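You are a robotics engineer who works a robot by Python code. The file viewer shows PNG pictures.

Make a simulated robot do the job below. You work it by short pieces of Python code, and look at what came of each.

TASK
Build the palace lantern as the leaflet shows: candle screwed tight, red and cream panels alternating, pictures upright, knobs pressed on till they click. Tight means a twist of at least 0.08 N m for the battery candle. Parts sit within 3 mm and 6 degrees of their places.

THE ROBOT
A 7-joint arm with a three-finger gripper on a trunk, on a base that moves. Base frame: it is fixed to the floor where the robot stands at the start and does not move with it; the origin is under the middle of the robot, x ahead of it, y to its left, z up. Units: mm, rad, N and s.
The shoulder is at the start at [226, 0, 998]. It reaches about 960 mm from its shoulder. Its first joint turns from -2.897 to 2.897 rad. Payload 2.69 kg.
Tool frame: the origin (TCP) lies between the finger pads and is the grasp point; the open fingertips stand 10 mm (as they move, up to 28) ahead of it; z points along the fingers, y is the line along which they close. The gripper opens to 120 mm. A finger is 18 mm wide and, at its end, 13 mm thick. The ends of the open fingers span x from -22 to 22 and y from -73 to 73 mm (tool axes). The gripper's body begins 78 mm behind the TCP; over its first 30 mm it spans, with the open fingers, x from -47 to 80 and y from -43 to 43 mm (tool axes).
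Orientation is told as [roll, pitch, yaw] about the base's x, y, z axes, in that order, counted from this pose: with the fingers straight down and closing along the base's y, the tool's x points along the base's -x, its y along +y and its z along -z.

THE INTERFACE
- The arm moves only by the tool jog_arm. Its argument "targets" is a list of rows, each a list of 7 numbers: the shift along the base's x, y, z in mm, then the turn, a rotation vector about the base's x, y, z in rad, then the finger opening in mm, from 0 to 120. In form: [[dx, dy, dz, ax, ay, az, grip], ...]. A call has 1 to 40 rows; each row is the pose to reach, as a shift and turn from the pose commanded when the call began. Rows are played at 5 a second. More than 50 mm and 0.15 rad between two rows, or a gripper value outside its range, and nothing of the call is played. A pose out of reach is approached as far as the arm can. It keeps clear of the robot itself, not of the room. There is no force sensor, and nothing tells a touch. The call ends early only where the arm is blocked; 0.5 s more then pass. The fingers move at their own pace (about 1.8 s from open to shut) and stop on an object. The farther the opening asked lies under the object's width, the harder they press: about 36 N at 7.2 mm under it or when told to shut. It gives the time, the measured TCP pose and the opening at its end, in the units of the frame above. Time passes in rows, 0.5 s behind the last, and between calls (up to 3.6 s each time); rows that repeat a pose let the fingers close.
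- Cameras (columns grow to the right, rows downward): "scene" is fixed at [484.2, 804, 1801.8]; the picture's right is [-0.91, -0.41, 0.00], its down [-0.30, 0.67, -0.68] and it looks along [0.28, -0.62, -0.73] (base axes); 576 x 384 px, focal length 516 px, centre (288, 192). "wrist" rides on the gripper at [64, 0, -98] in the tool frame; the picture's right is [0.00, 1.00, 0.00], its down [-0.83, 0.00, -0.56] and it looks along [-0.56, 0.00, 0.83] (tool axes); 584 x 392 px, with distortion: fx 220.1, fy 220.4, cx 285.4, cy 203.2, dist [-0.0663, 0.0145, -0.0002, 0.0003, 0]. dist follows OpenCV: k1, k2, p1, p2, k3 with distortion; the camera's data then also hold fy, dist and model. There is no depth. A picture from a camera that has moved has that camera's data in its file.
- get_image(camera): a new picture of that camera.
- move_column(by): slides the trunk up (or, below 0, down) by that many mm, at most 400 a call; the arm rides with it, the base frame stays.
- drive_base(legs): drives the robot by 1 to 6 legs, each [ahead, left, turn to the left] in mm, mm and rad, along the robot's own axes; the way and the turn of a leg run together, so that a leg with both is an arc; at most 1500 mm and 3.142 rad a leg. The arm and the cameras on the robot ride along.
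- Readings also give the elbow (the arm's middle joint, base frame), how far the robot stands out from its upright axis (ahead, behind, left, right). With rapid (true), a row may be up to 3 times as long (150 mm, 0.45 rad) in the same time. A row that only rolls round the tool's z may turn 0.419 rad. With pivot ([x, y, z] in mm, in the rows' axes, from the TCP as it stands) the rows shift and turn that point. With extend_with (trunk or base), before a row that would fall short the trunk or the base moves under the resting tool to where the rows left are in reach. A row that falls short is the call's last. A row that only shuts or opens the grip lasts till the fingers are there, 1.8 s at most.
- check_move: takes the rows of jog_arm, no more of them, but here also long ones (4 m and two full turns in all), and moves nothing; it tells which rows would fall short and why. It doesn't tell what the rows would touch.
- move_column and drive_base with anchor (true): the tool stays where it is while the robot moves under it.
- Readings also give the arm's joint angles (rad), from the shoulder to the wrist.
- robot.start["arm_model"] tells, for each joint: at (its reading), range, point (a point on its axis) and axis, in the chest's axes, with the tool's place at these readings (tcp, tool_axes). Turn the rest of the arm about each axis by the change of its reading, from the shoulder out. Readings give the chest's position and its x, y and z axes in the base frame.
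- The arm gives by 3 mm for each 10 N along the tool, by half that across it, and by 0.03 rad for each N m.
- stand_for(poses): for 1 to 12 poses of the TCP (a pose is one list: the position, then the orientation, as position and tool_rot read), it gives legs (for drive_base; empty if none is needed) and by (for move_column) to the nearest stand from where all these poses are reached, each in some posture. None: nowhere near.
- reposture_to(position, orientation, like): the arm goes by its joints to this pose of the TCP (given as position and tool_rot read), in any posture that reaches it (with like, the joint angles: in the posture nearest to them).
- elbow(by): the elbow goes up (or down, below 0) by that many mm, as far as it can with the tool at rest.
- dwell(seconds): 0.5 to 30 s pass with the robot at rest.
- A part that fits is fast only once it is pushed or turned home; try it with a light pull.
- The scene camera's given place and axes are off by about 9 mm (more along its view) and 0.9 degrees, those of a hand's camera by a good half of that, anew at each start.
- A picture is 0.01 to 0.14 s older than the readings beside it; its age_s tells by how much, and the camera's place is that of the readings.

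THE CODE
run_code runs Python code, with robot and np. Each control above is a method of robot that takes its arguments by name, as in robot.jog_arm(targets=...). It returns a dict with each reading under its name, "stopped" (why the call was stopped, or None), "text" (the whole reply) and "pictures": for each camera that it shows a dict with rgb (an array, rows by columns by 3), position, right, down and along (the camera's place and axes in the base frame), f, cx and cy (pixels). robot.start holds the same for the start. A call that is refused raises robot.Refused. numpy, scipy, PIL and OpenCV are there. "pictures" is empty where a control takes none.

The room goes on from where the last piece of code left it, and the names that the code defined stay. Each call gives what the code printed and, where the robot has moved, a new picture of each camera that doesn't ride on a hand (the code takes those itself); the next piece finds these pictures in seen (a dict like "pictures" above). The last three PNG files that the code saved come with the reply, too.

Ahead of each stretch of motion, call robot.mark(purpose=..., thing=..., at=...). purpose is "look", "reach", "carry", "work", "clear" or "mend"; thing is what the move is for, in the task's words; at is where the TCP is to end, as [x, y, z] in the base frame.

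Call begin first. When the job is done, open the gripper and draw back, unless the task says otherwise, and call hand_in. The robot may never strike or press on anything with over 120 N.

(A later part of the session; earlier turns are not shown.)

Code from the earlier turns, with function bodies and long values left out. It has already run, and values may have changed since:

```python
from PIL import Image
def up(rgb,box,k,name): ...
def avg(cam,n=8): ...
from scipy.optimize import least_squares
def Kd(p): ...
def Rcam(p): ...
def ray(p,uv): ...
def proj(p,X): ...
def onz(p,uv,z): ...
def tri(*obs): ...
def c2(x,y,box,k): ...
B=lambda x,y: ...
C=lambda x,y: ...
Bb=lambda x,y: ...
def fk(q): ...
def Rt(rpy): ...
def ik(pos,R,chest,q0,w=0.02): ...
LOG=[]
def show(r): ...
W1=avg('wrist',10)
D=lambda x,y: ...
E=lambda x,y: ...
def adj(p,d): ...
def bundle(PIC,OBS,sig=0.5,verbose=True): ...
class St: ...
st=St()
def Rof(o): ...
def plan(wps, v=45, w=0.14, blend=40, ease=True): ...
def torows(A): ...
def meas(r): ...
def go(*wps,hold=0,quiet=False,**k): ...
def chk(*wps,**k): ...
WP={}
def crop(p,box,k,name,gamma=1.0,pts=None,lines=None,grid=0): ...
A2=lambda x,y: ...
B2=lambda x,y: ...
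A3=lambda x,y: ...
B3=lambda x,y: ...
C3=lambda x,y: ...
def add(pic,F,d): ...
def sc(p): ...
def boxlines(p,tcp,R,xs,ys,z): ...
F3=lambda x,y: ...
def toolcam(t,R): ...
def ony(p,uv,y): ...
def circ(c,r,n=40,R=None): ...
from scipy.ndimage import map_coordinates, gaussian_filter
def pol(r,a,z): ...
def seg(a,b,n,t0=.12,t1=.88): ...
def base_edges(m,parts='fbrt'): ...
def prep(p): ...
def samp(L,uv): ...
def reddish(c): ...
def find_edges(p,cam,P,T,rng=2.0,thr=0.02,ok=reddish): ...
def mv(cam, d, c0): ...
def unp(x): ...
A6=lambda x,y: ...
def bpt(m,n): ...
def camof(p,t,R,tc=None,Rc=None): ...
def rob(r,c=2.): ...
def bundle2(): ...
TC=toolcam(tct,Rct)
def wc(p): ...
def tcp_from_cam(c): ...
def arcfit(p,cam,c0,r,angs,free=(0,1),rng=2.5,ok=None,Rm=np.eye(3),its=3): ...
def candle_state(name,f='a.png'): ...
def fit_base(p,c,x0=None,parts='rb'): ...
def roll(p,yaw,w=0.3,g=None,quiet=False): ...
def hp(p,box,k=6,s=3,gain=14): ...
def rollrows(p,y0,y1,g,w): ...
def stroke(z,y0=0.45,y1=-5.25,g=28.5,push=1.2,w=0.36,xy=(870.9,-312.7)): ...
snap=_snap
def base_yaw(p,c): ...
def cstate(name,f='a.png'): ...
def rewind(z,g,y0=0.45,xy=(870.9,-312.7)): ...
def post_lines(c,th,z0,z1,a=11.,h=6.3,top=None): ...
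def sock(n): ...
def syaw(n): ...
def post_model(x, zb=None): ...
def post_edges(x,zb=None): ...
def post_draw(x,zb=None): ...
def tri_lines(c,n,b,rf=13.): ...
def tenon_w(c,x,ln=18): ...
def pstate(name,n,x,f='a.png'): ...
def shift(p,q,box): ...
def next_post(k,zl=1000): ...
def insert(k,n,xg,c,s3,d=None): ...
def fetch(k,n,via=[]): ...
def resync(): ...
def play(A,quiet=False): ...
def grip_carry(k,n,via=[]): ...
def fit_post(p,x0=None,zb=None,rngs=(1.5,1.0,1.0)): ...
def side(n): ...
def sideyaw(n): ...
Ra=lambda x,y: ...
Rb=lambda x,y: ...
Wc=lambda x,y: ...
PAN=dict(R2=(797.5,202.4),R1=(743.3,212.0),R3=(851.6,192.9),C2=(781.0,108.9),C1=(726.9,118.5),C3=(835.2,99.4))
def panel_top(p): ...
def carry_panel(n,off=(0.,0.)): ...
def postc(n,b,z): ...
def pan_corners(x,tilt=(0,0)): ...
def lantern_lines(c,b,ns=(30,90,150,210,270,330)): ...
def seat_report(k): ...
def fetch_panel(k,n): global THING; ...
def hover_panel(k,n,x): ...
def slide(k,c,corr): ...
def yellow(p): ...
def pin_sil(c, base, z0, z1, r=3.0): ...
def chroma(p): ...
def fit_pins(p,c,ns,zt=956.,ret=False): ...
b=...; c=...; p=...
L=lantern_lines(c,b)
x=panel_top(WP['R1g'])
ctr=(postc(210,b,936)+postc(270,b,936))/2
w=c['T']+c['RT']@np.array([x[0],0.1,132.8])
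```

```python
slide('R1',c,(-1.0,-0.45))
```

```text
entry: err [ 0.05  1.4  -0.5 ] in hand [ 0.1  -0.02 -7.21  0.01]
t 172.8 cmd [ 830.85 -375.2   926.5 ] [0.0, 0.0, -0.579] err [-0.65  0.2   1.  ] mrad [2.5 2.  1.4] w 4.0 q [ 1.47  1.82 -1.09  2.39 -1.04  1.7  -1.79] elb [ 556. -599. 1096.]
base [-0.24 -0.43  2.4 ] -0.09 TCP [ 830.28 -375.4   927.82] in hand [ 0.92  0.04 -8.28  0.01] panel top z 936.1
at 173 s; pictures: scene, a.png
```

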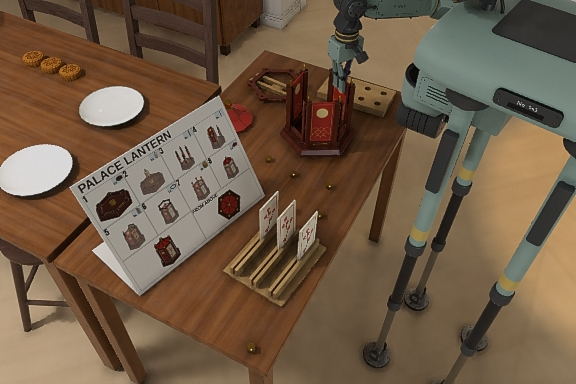

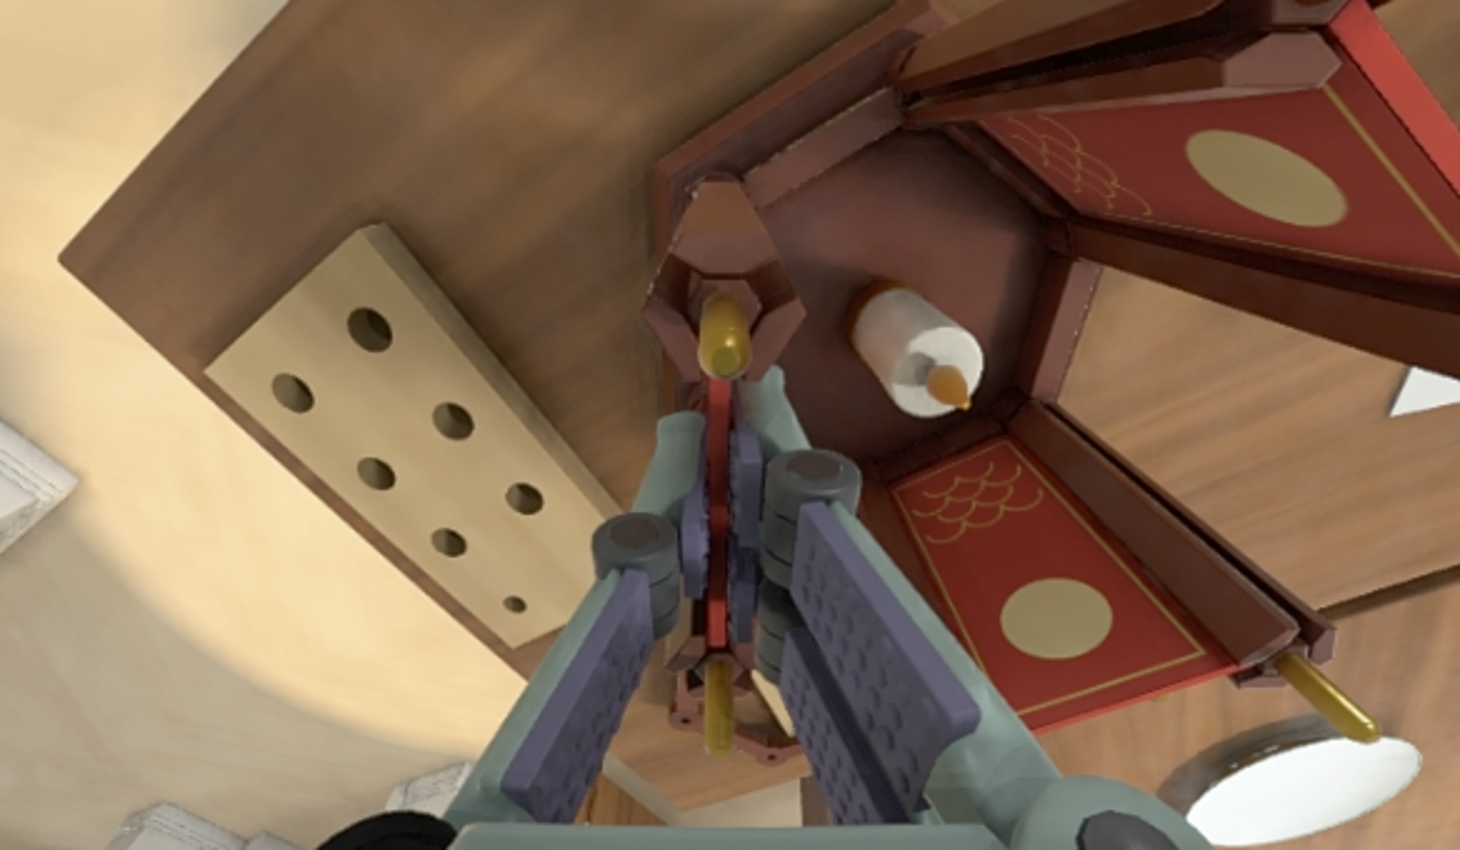

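```python
def pin_centre(p,uv0,r=7):
    f=p['rgb'].astype(float);y=(f[...,1]-f[...,2])/(f.sum(2)+20);u0,v0=int(uv0[0]),int(uv0[1])
    w=np.clip((y[v0-r:v0+r+1,u0-r:u0+r+1]-.09)/.06,0,1);V,U=np.mgrid[v0-r:v0+r+1,u0-r:u0+r+1]+.5
    return np.array([(w*U).sum(),(w*V).sum()])/w.sum(),w.sum()
for k in ('R2s','R3s','R1s'):print(k,pin_centre(WP[k],(286.5,87.3)))
def hover_panel(k,n,x):
    p=snap(k+'s',8,f=None);c=wc(p);xs=panel_top(p);uv,a=pin_centre(p,(286.5,87.3));print('in hand',xs,'pin',uv,a)
    ns=[(n+j)%360 for j in range(30,360,60)];L=lantern_lines(c,np.zeros(4))
    bot=[proj(TC,[[x[0]+36.3,-2,132.8],[x[0]+36.3,2,132.8]])]
    a=crop(p,(268,62,306,150),12,None,0.6,lines=bot,pts=[uv]);a2=crop(p,(268,62,306,150),12,None,0.6);a3=crop(p,(110,0,470,264),4,None,0.6,lines=L)
    Image.fromarray(np.hstack([a,a2])).save('a.png');Image.fromarray(a3).save('c.png')
    return c,uv
c,uv=fetch_panel('C3',60)
```

```text
R2s (array([286.26,  88.1 ]), np.float64(70.01910975190374))
R3s (array([286.37,  85.82]), np.float64(68.73252868516691))
R1s (array([285.96,  88.35]), np.float64(78.75866609209297))
t 177.4 cmd [835.5  99.7 887. ] [0.0, 0.0, -1.745] err [-2.2  0.3  0. ] mrad [2.3 1.6 0.3] w 24.9 q [-0.15  1.87 -1.42  1.96 -1.23  1.59  0.5 ] elb [ 916. -253. 1103.]
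width 4.0
in hand [-0.68 -0.5  -7.32  0.01]
t 181.9 cmd [ 910.17 -250.62 1076.  ] [0.0, 0.0, -0.579] err [-0.67 -0.48 -1.1 ] mrad [-3.  -2.8  0.4] w 4.0 q [ 0.84  1.95 -0.89  1.95 -0.92  1.99 -1.42] elb [ 748. -530. 1145.]
in hand [-2.85 -0.21 -5.59  0.  ] pin [288.09  88.36] 74.67411071170883
at 182 s; pictures: scene, b.png, a.png, c.png
```

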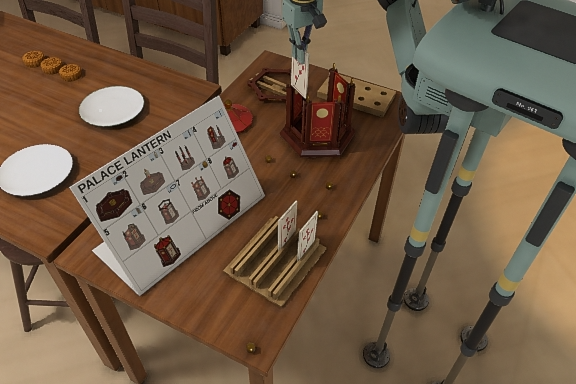

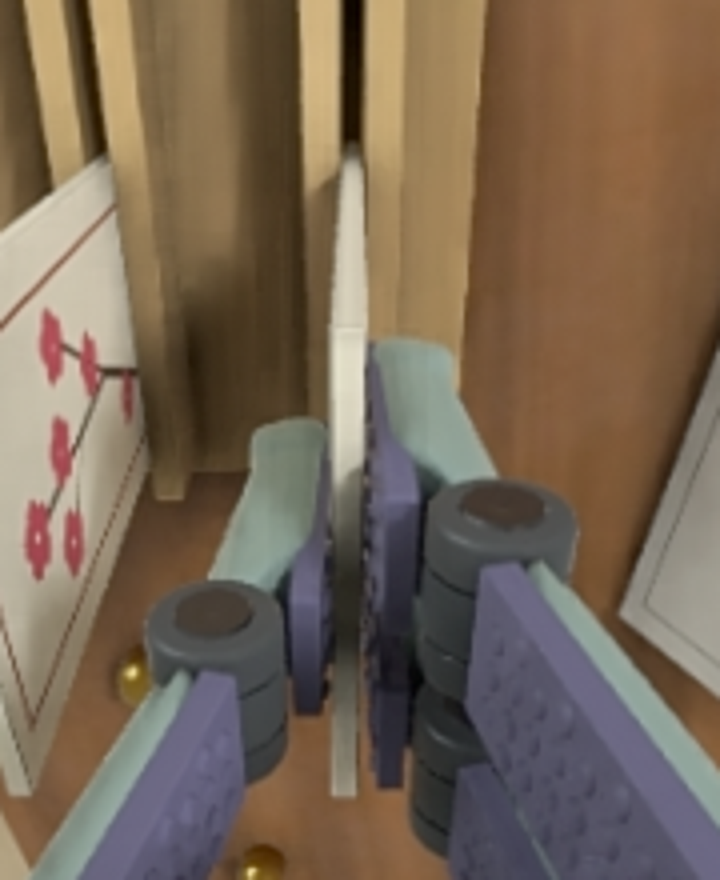

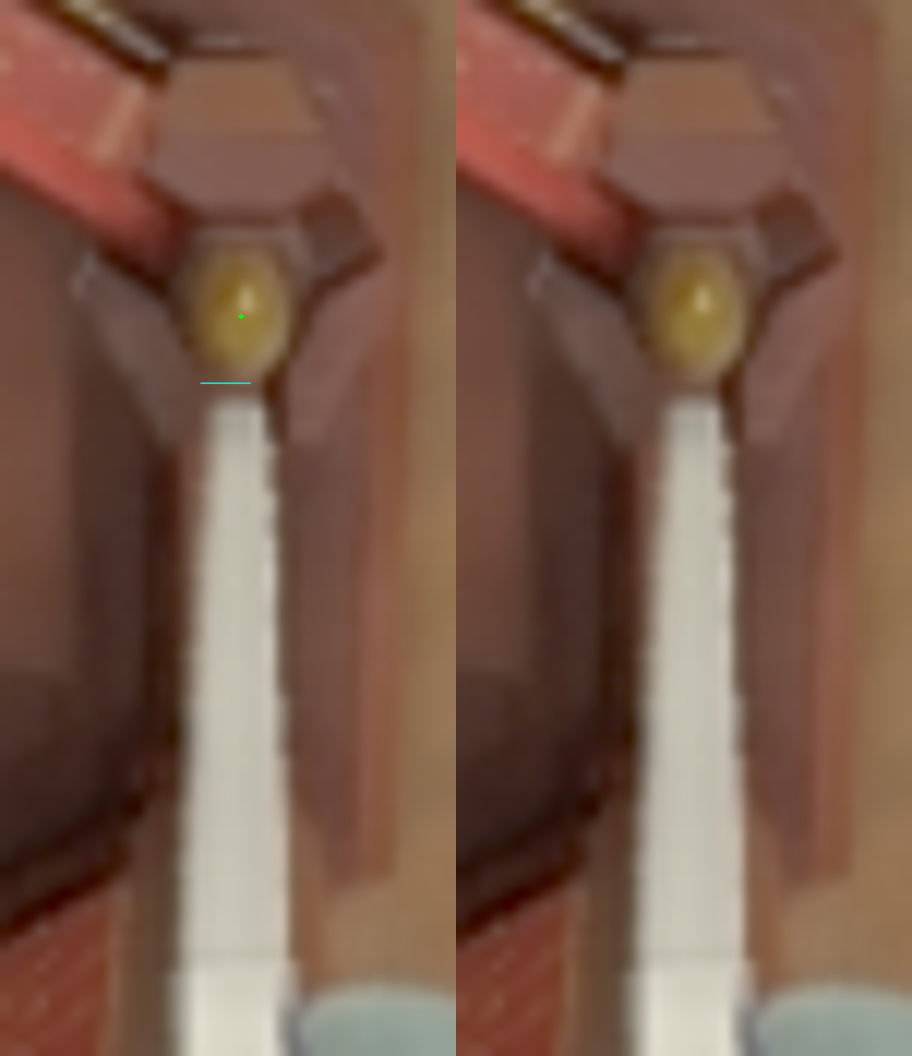

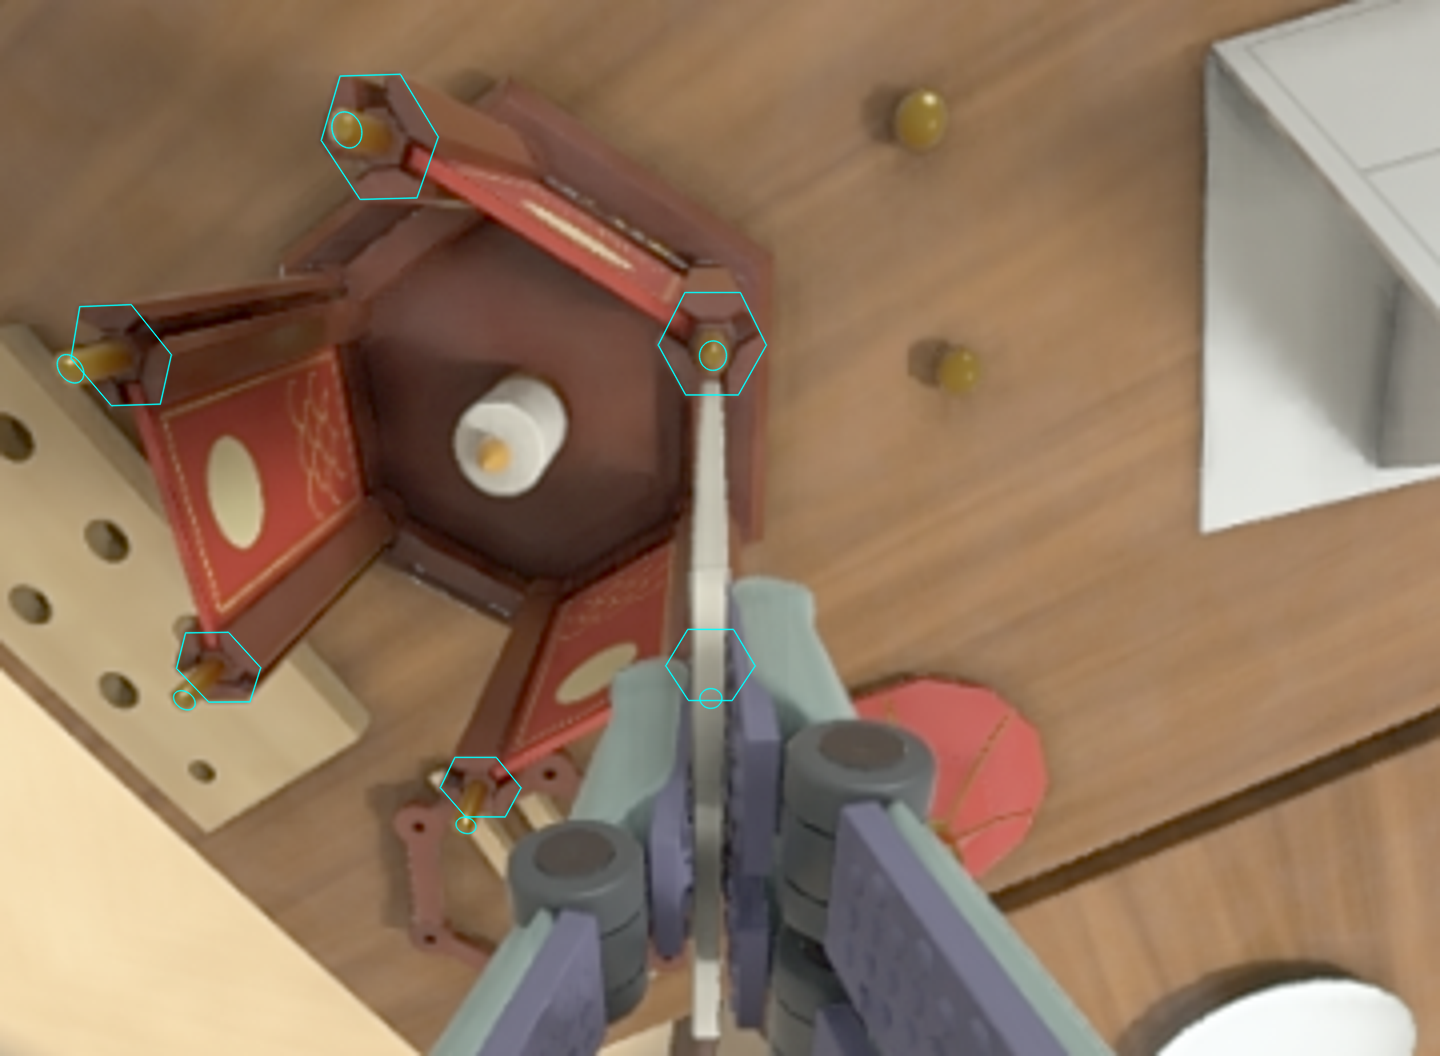

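```python
def far_row(p):
    f=prep(p)[248:268,285:288].mean(1);g=np.linalg.norm(np.diff(f,axis=0),axis=1);i=g.argmax();w=g[max(i-1,0):i+2];return 248+1+(np.arange(max(i-1,0),max(i-1,0)+len(w))*w).sum()/w.sum()
def slide(k,c,corr):
    xy=st.p[:2]+(c['RT']@np.array([*corr,0]))[:2]
    go(([*xy,1072],None),([*xy,1057],None),v=5,blend=2,quiet=True)
    p=snap(k+'e',4,f=None);e=LOG[-1][2];d=far_row(p)-far_row(WP[k+'s']);print('entry: err',e,'slip px',round(d,2))
    if e[2]>3 or abs(d)>1.5:
        crop(p,(200,50,380,280),5,'a.png',0.6);raise RuntimeError('caught')
    go(([*xy,940],None),([*xy,926.5],None),v=18,blend=2)
    p=snap(k+'i',6,f=None);crop(p,(0,0,584,340),2.5,'a.png',0.7)
slide('C3',c,(0.5,0.1))
```

```text
entry: err [0.4  0.16 1.1 ] slip px 0.03
t 185.5 cmd [ 909.8  -250.26  926.5 ] [0.0, 0.0, -0.579] err [ 0.3  -0.44  0.2 ] mrad [ 3.3 -2.2 -2.6] w 4.0 q [ 0.93  1.81 -1.16  2.24 -1.13  1.72 -1.41] elb [ 735. -558. 1090.]
at 186 s; pictures: scene, a.png
```

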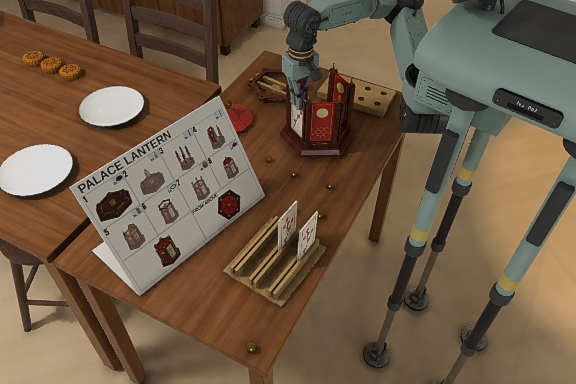

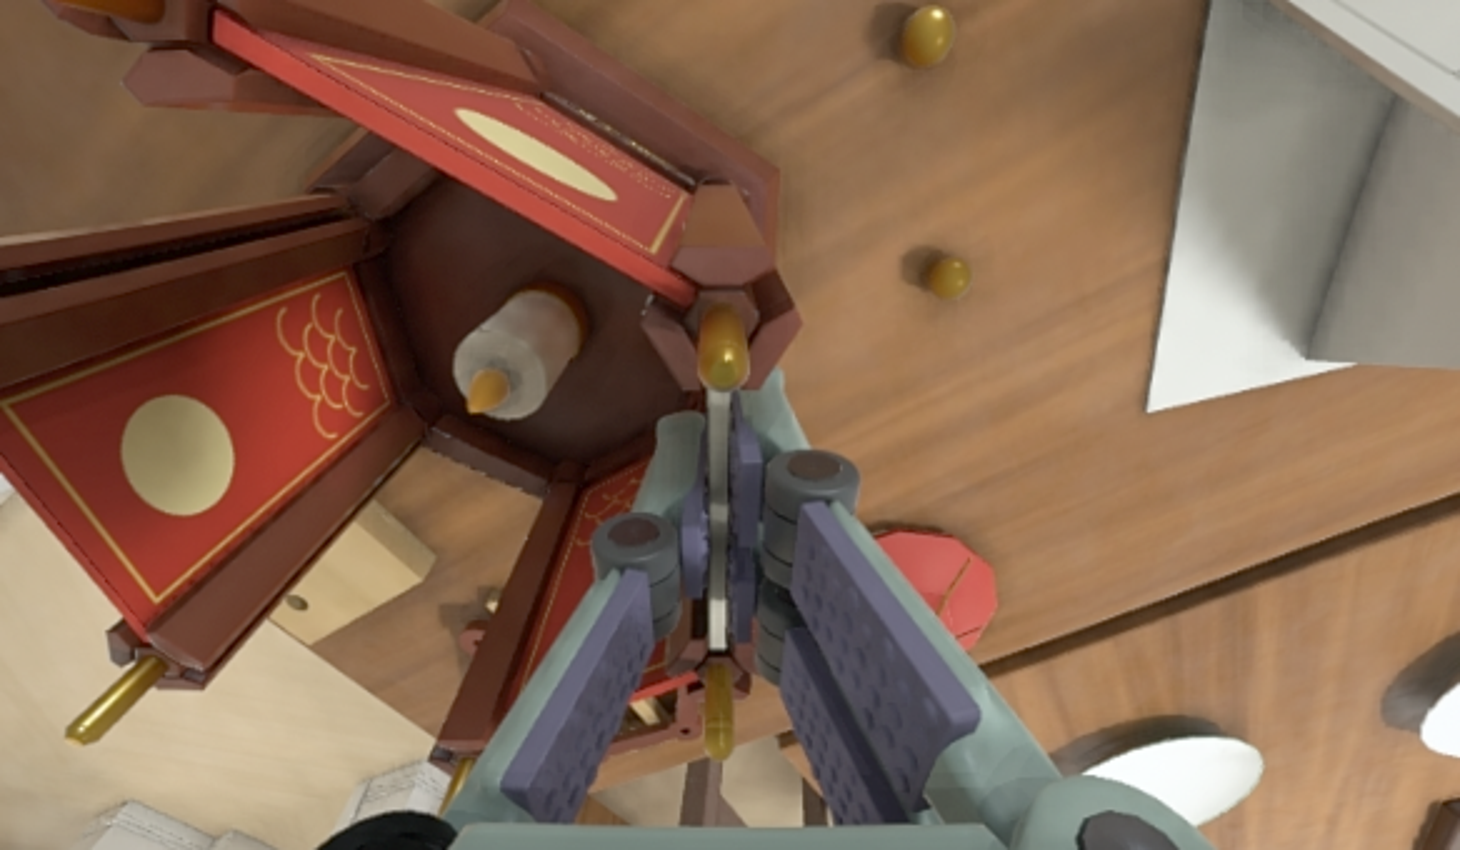

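```python
for k in ('C1','C2'):PAN[k]=(PAN[k][0]-.15,PAN[k][1]-.9)
c,uv=fetch_panel('C2',300)
```

```text
t 190.0 cmd [781.15 108.3  887.  ] [0.0, 0.0, -1.745] err [-0.45  0.1  -0.4 ] mrad [-0.5  3.1  0.3] w 24.9 q [-0.22  1.89 -1.41  2.04 -1.21  1.56  0.64] elb [ 917. -228. 1114.]
width 3.8
in hand [-0.16 -0.27 -7.56  0.  ]
t 194.9 cmd [ 904.11 -378.24 1076.  ] [0.0, 0.0, -2.674] err [-0.61  0.34 -1.3 ] mrad [-2.7  0.9 -0.2] w 3.8 q [ 1.18  1.95 -0.93  1.9  -0.95  1.99  0.27] elb [ 649. -574. 1143.]
in hand [-0.18 -0.1  -7.6   0.  ] pin [287.15  88.1 ] 79.30932867850336
at 195 s; pictures: scene, b.png, a.png, c.png
```

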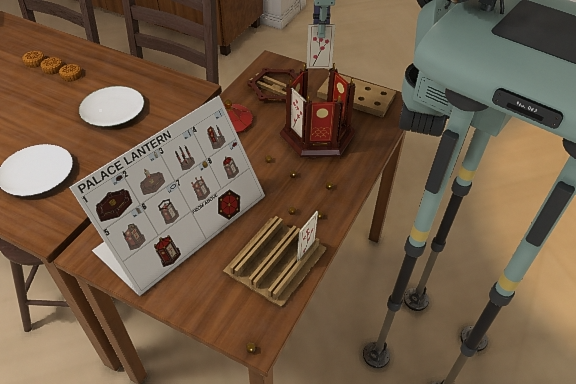

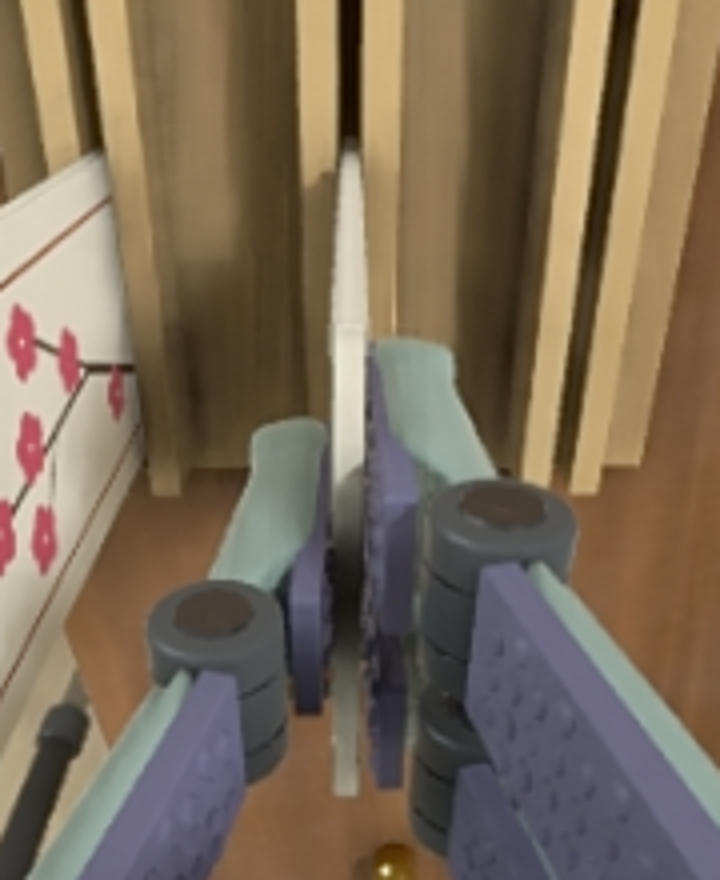

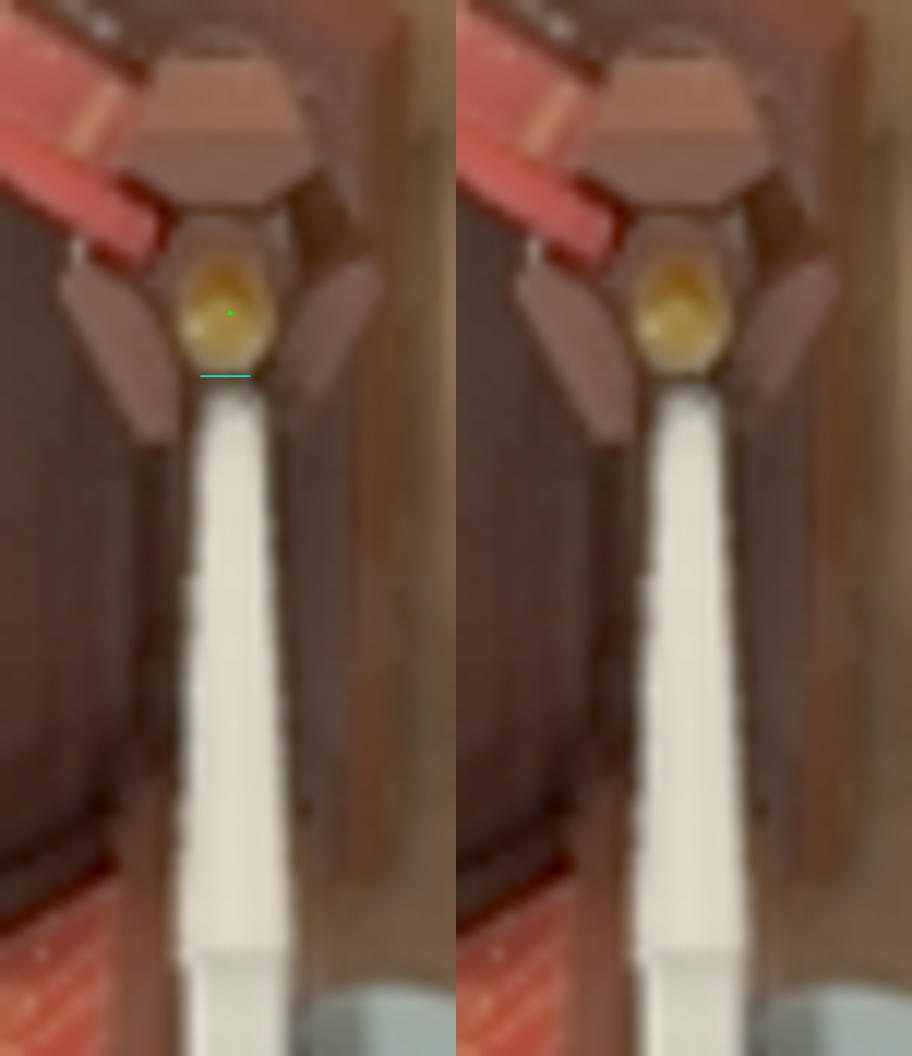

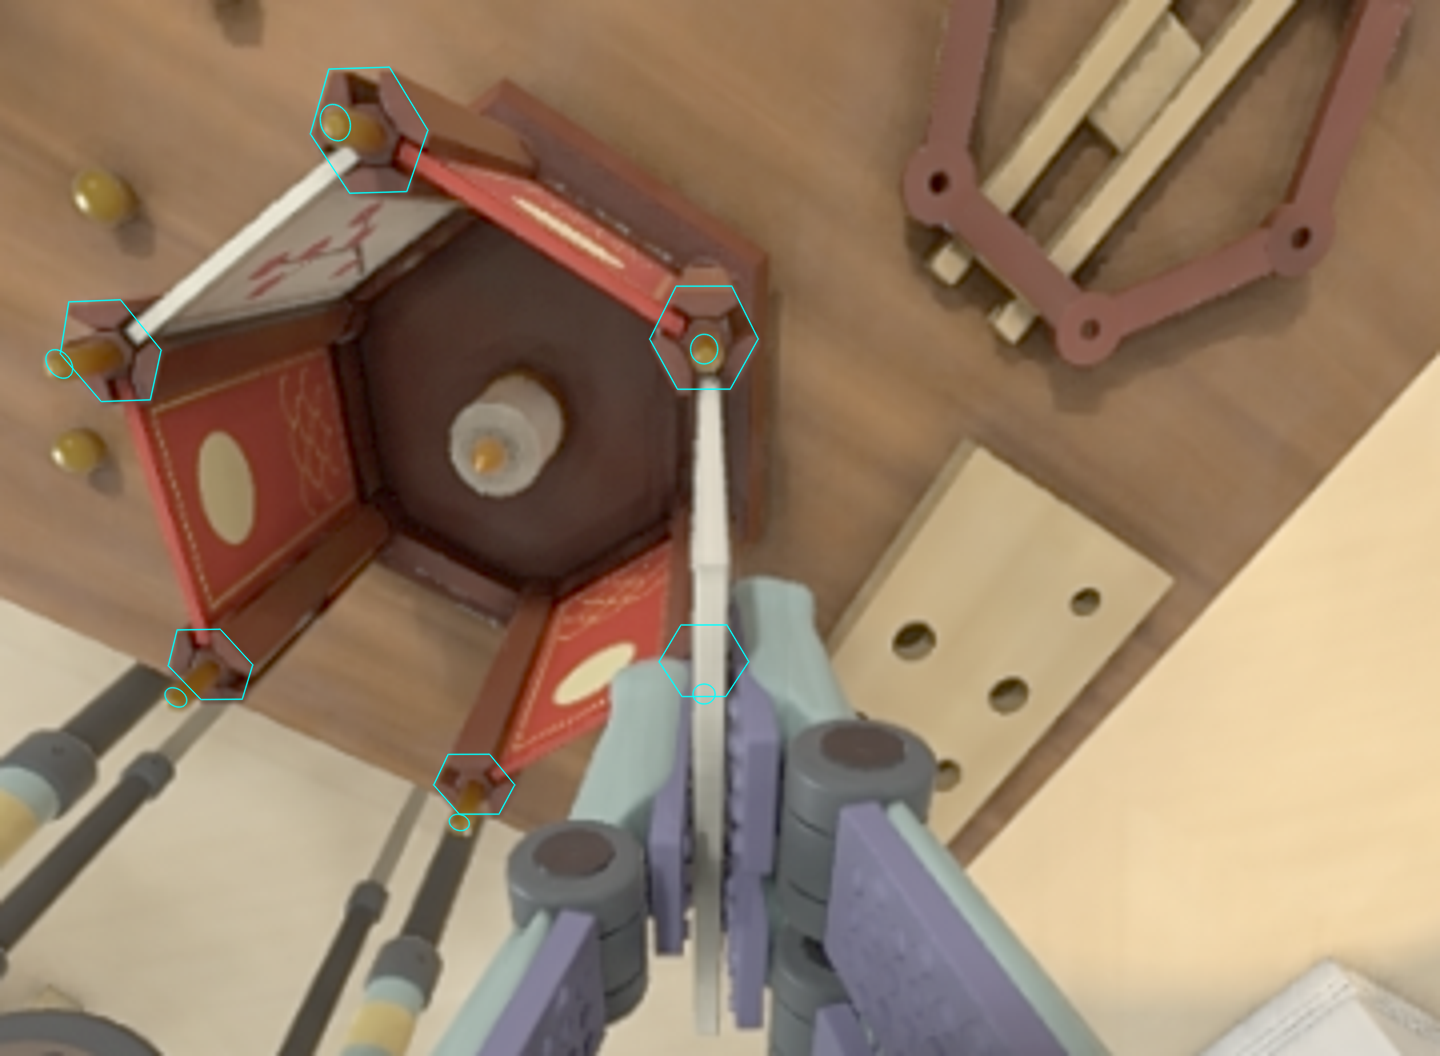

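```python
slide('C2',c,(0.2,-0.4))
```

```text
entry: err [ 0.99 -0.5  -0.6 ] slip px -0.02
t 198.3 cmd [ 904.11 -377.8   926.5 ] [0.0, 0.0, -2.674] err [ 0.09  0.1  -0.5 ] mrad [ 0.   0.  -0.2] w 3.8 q [ 1.27  1.82 -1.19  2.19 -1.15  1.72  0.29] elb [ 630. -598. 1092.]
at 198 s; pictures: scene, a.png
```

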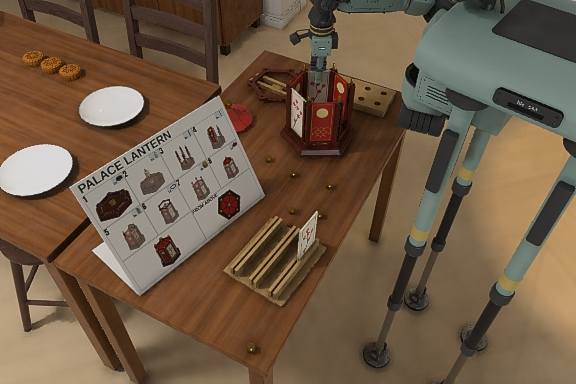

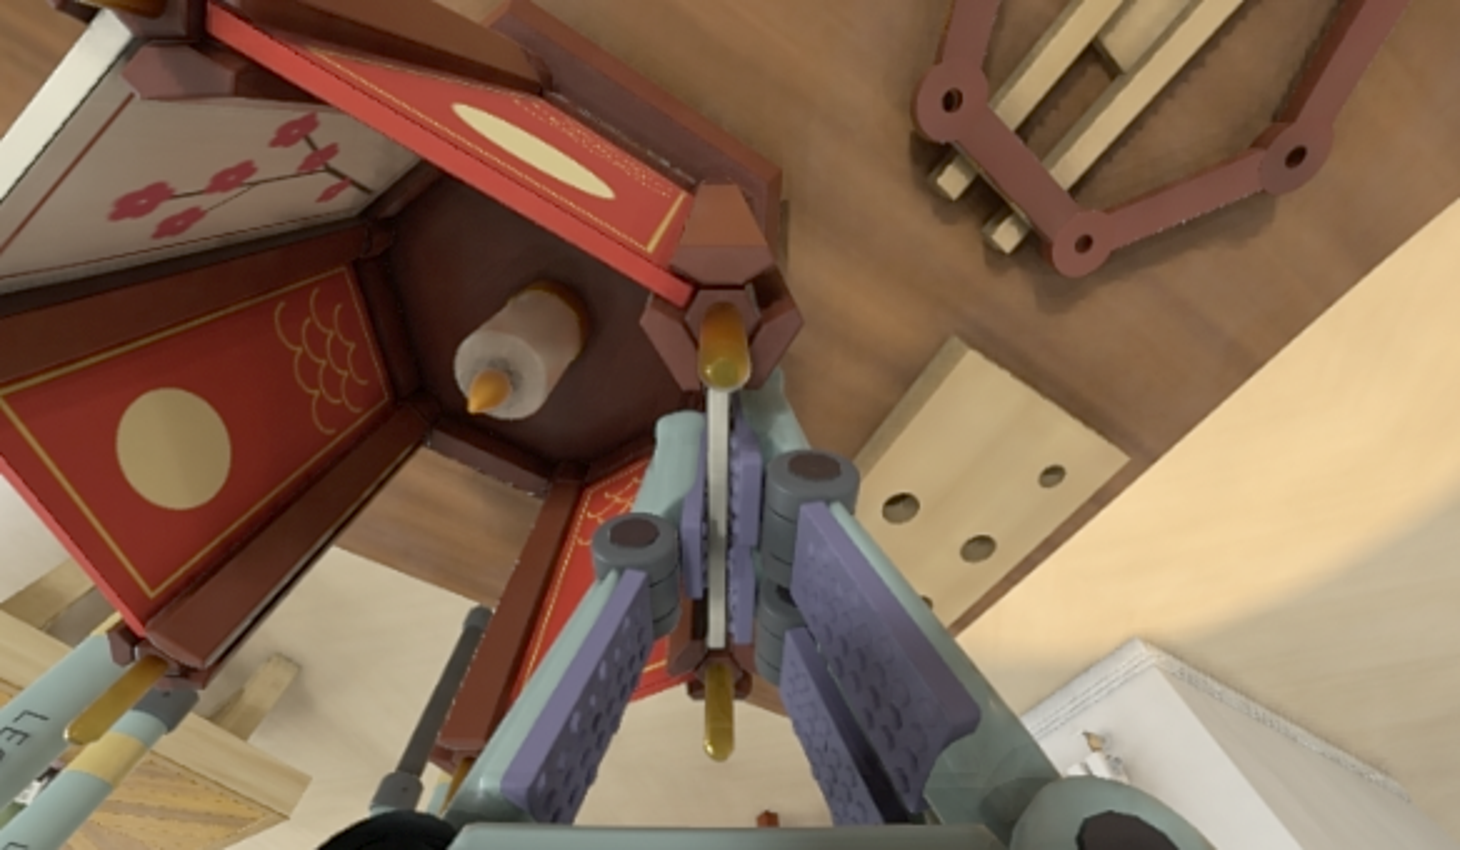

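```python
c,uv=fetch_panel('C1',180)
```

```text
t 203.4 cmd [727.05 117.9  887.  ] [0.0, 0.0, -1.745] err [-1.05  0.4  -0.8 ] mrad [-3.6  2.7 -1.7] w 24.7 q [-0.33  1.87 -1.38  2.08 -1.22  1.59  0.8 ] elb [ 912. -192. 1104.]
width 4.0
in hand [-0.27 -0.49 -8.22  0.01]
t 208.2 cmd [ 797.13 -308.12 1076.  ] [0.0, 0.0, -1.627] err [-0.63 -0.78  0.7 ] mrad [-3.2 -2.8 -0.3] w 4.0 q [ 1.26  1.94 -0.68  2.19 -0.69  1.96 -0.46] elb [ 617. -579. 1150.]
in hand [-0.51 -0.18 -7.98  0.  ] pin [286.32  87.18] 76.38609428128926
at 208 s; pictures: scene, b.png, a.png, c.png
```

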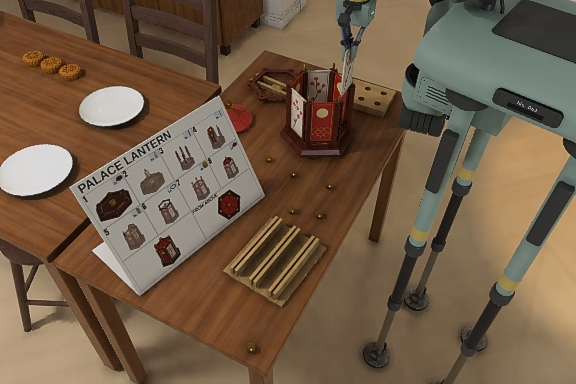

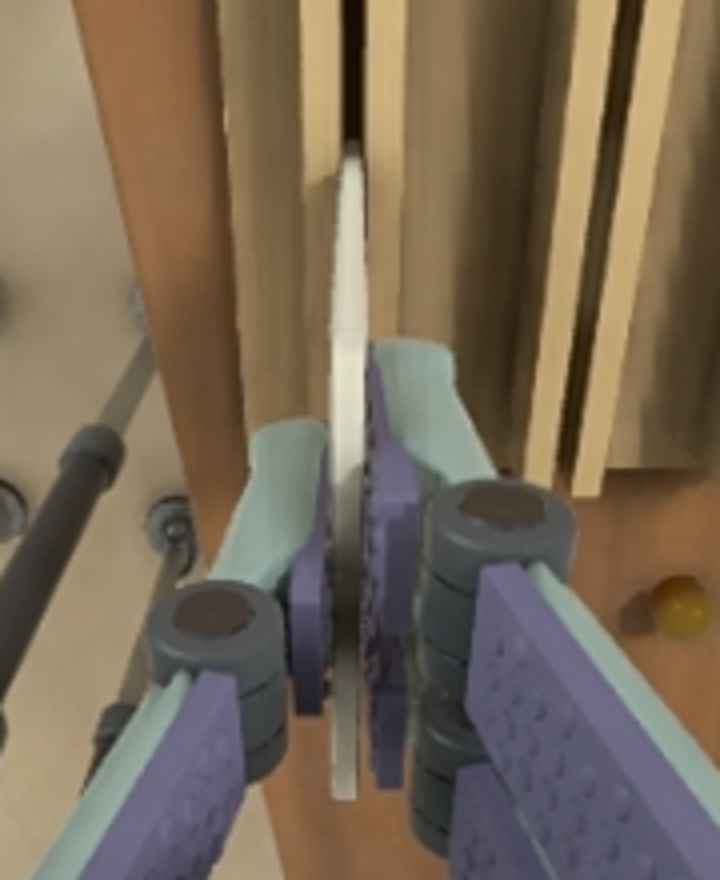

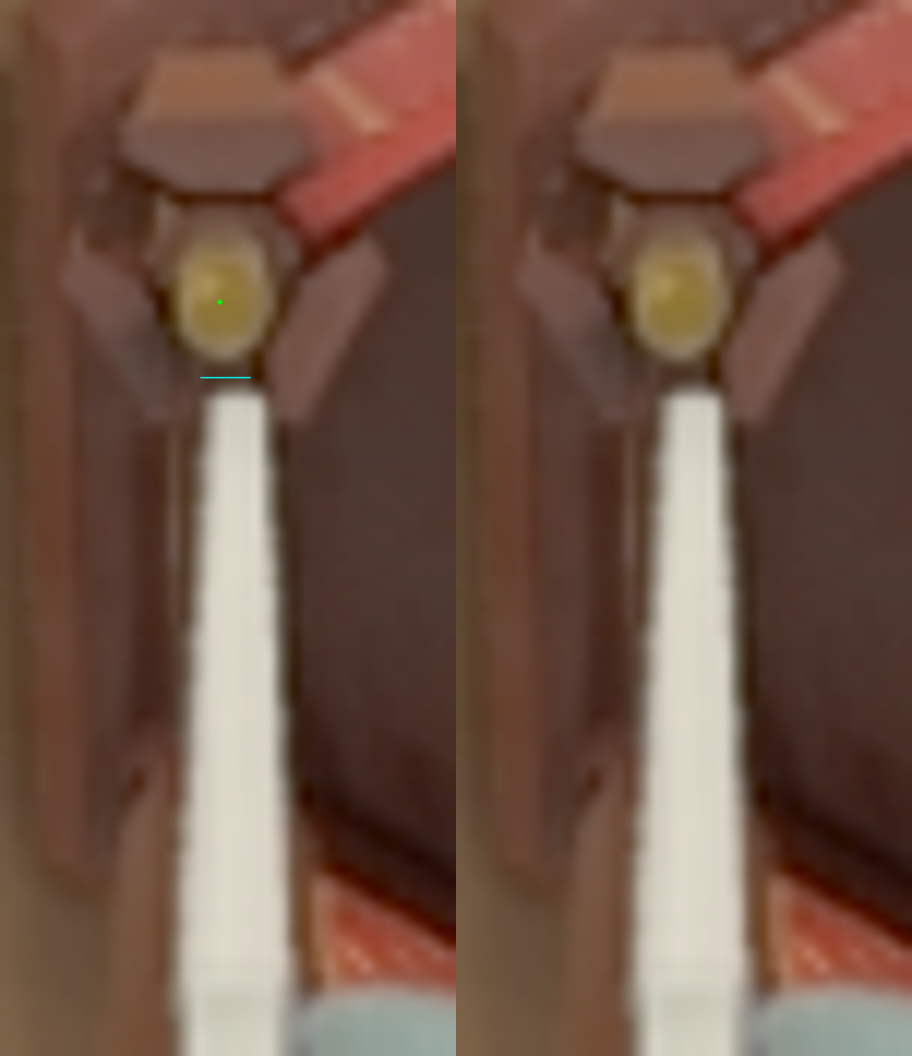

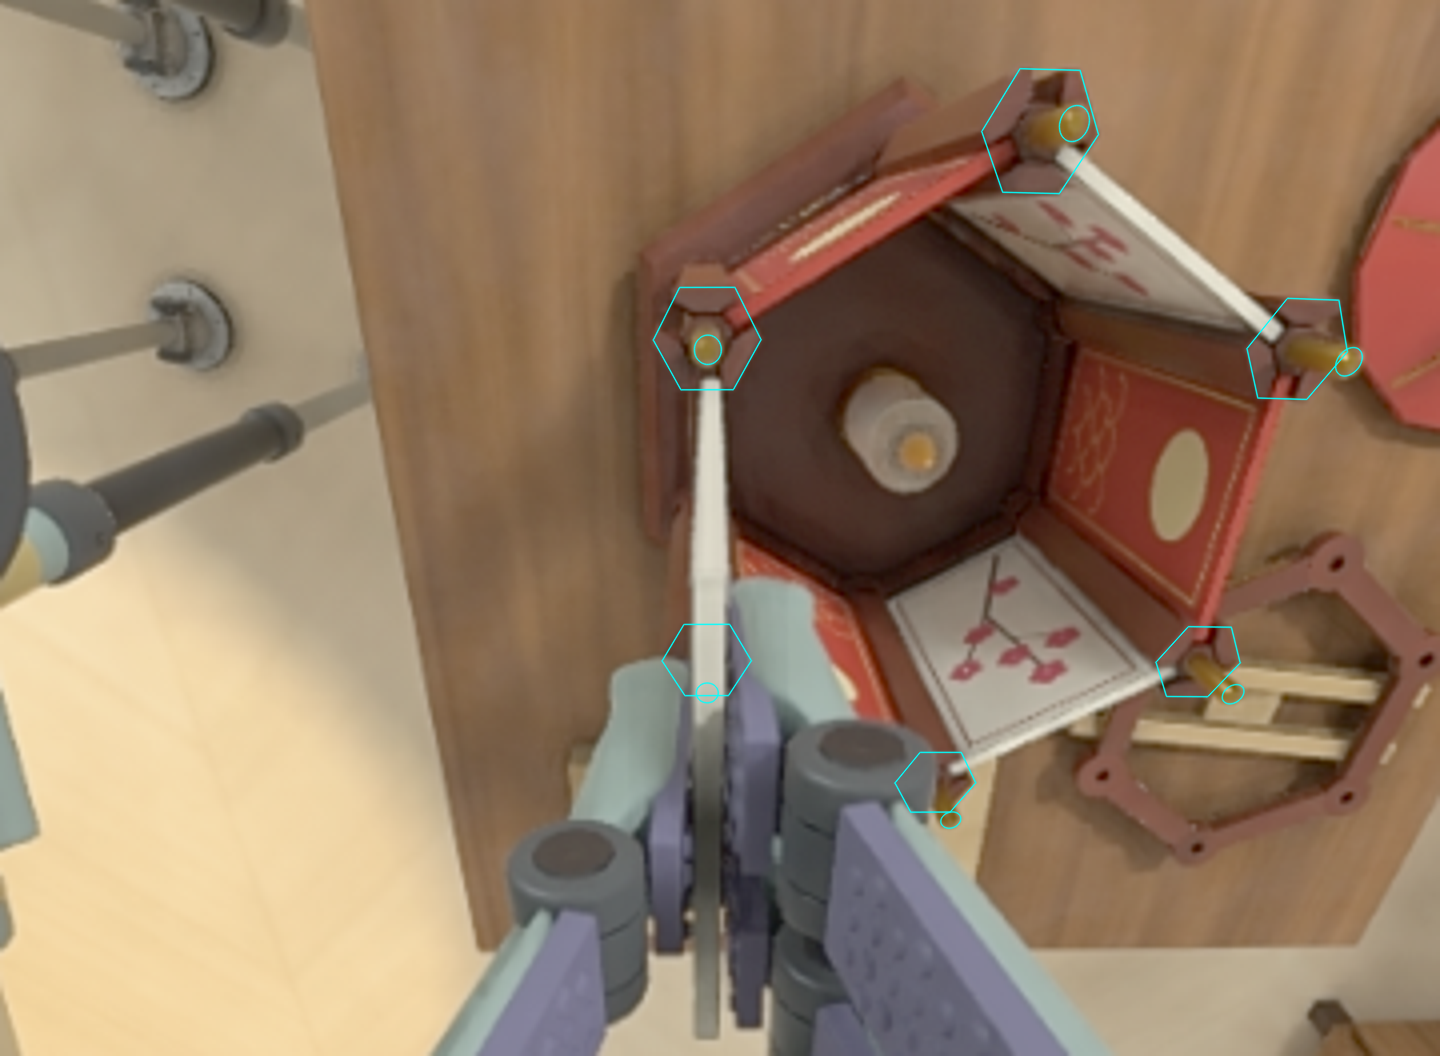

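```python
slide('C1',c,(1.0,-0.9))
a=crop(WP['P1h'],(380,0,570,160),7,'b.png',0.6);crop(W1,(0,165,100,265),11,'c.png',0.6);
```

```text
entry: err [-0.19  0.37  0.6 ] slip px 0.01
t 211.6 cmd [ 796.29 -307.07  926.5 ] [0.0, 0.0, -1.627] err [-0.89 -0.03  0.7 ] mrad [-3.2 -2.8 -0.3] w 4.0 q [ 1.35  1.8  -0.96  2.53 -0.94  1.7  -0.46] elb [ 594. -601. 1096.]
at 212 s; pictures: scene, a.png, b.png, c.png
```

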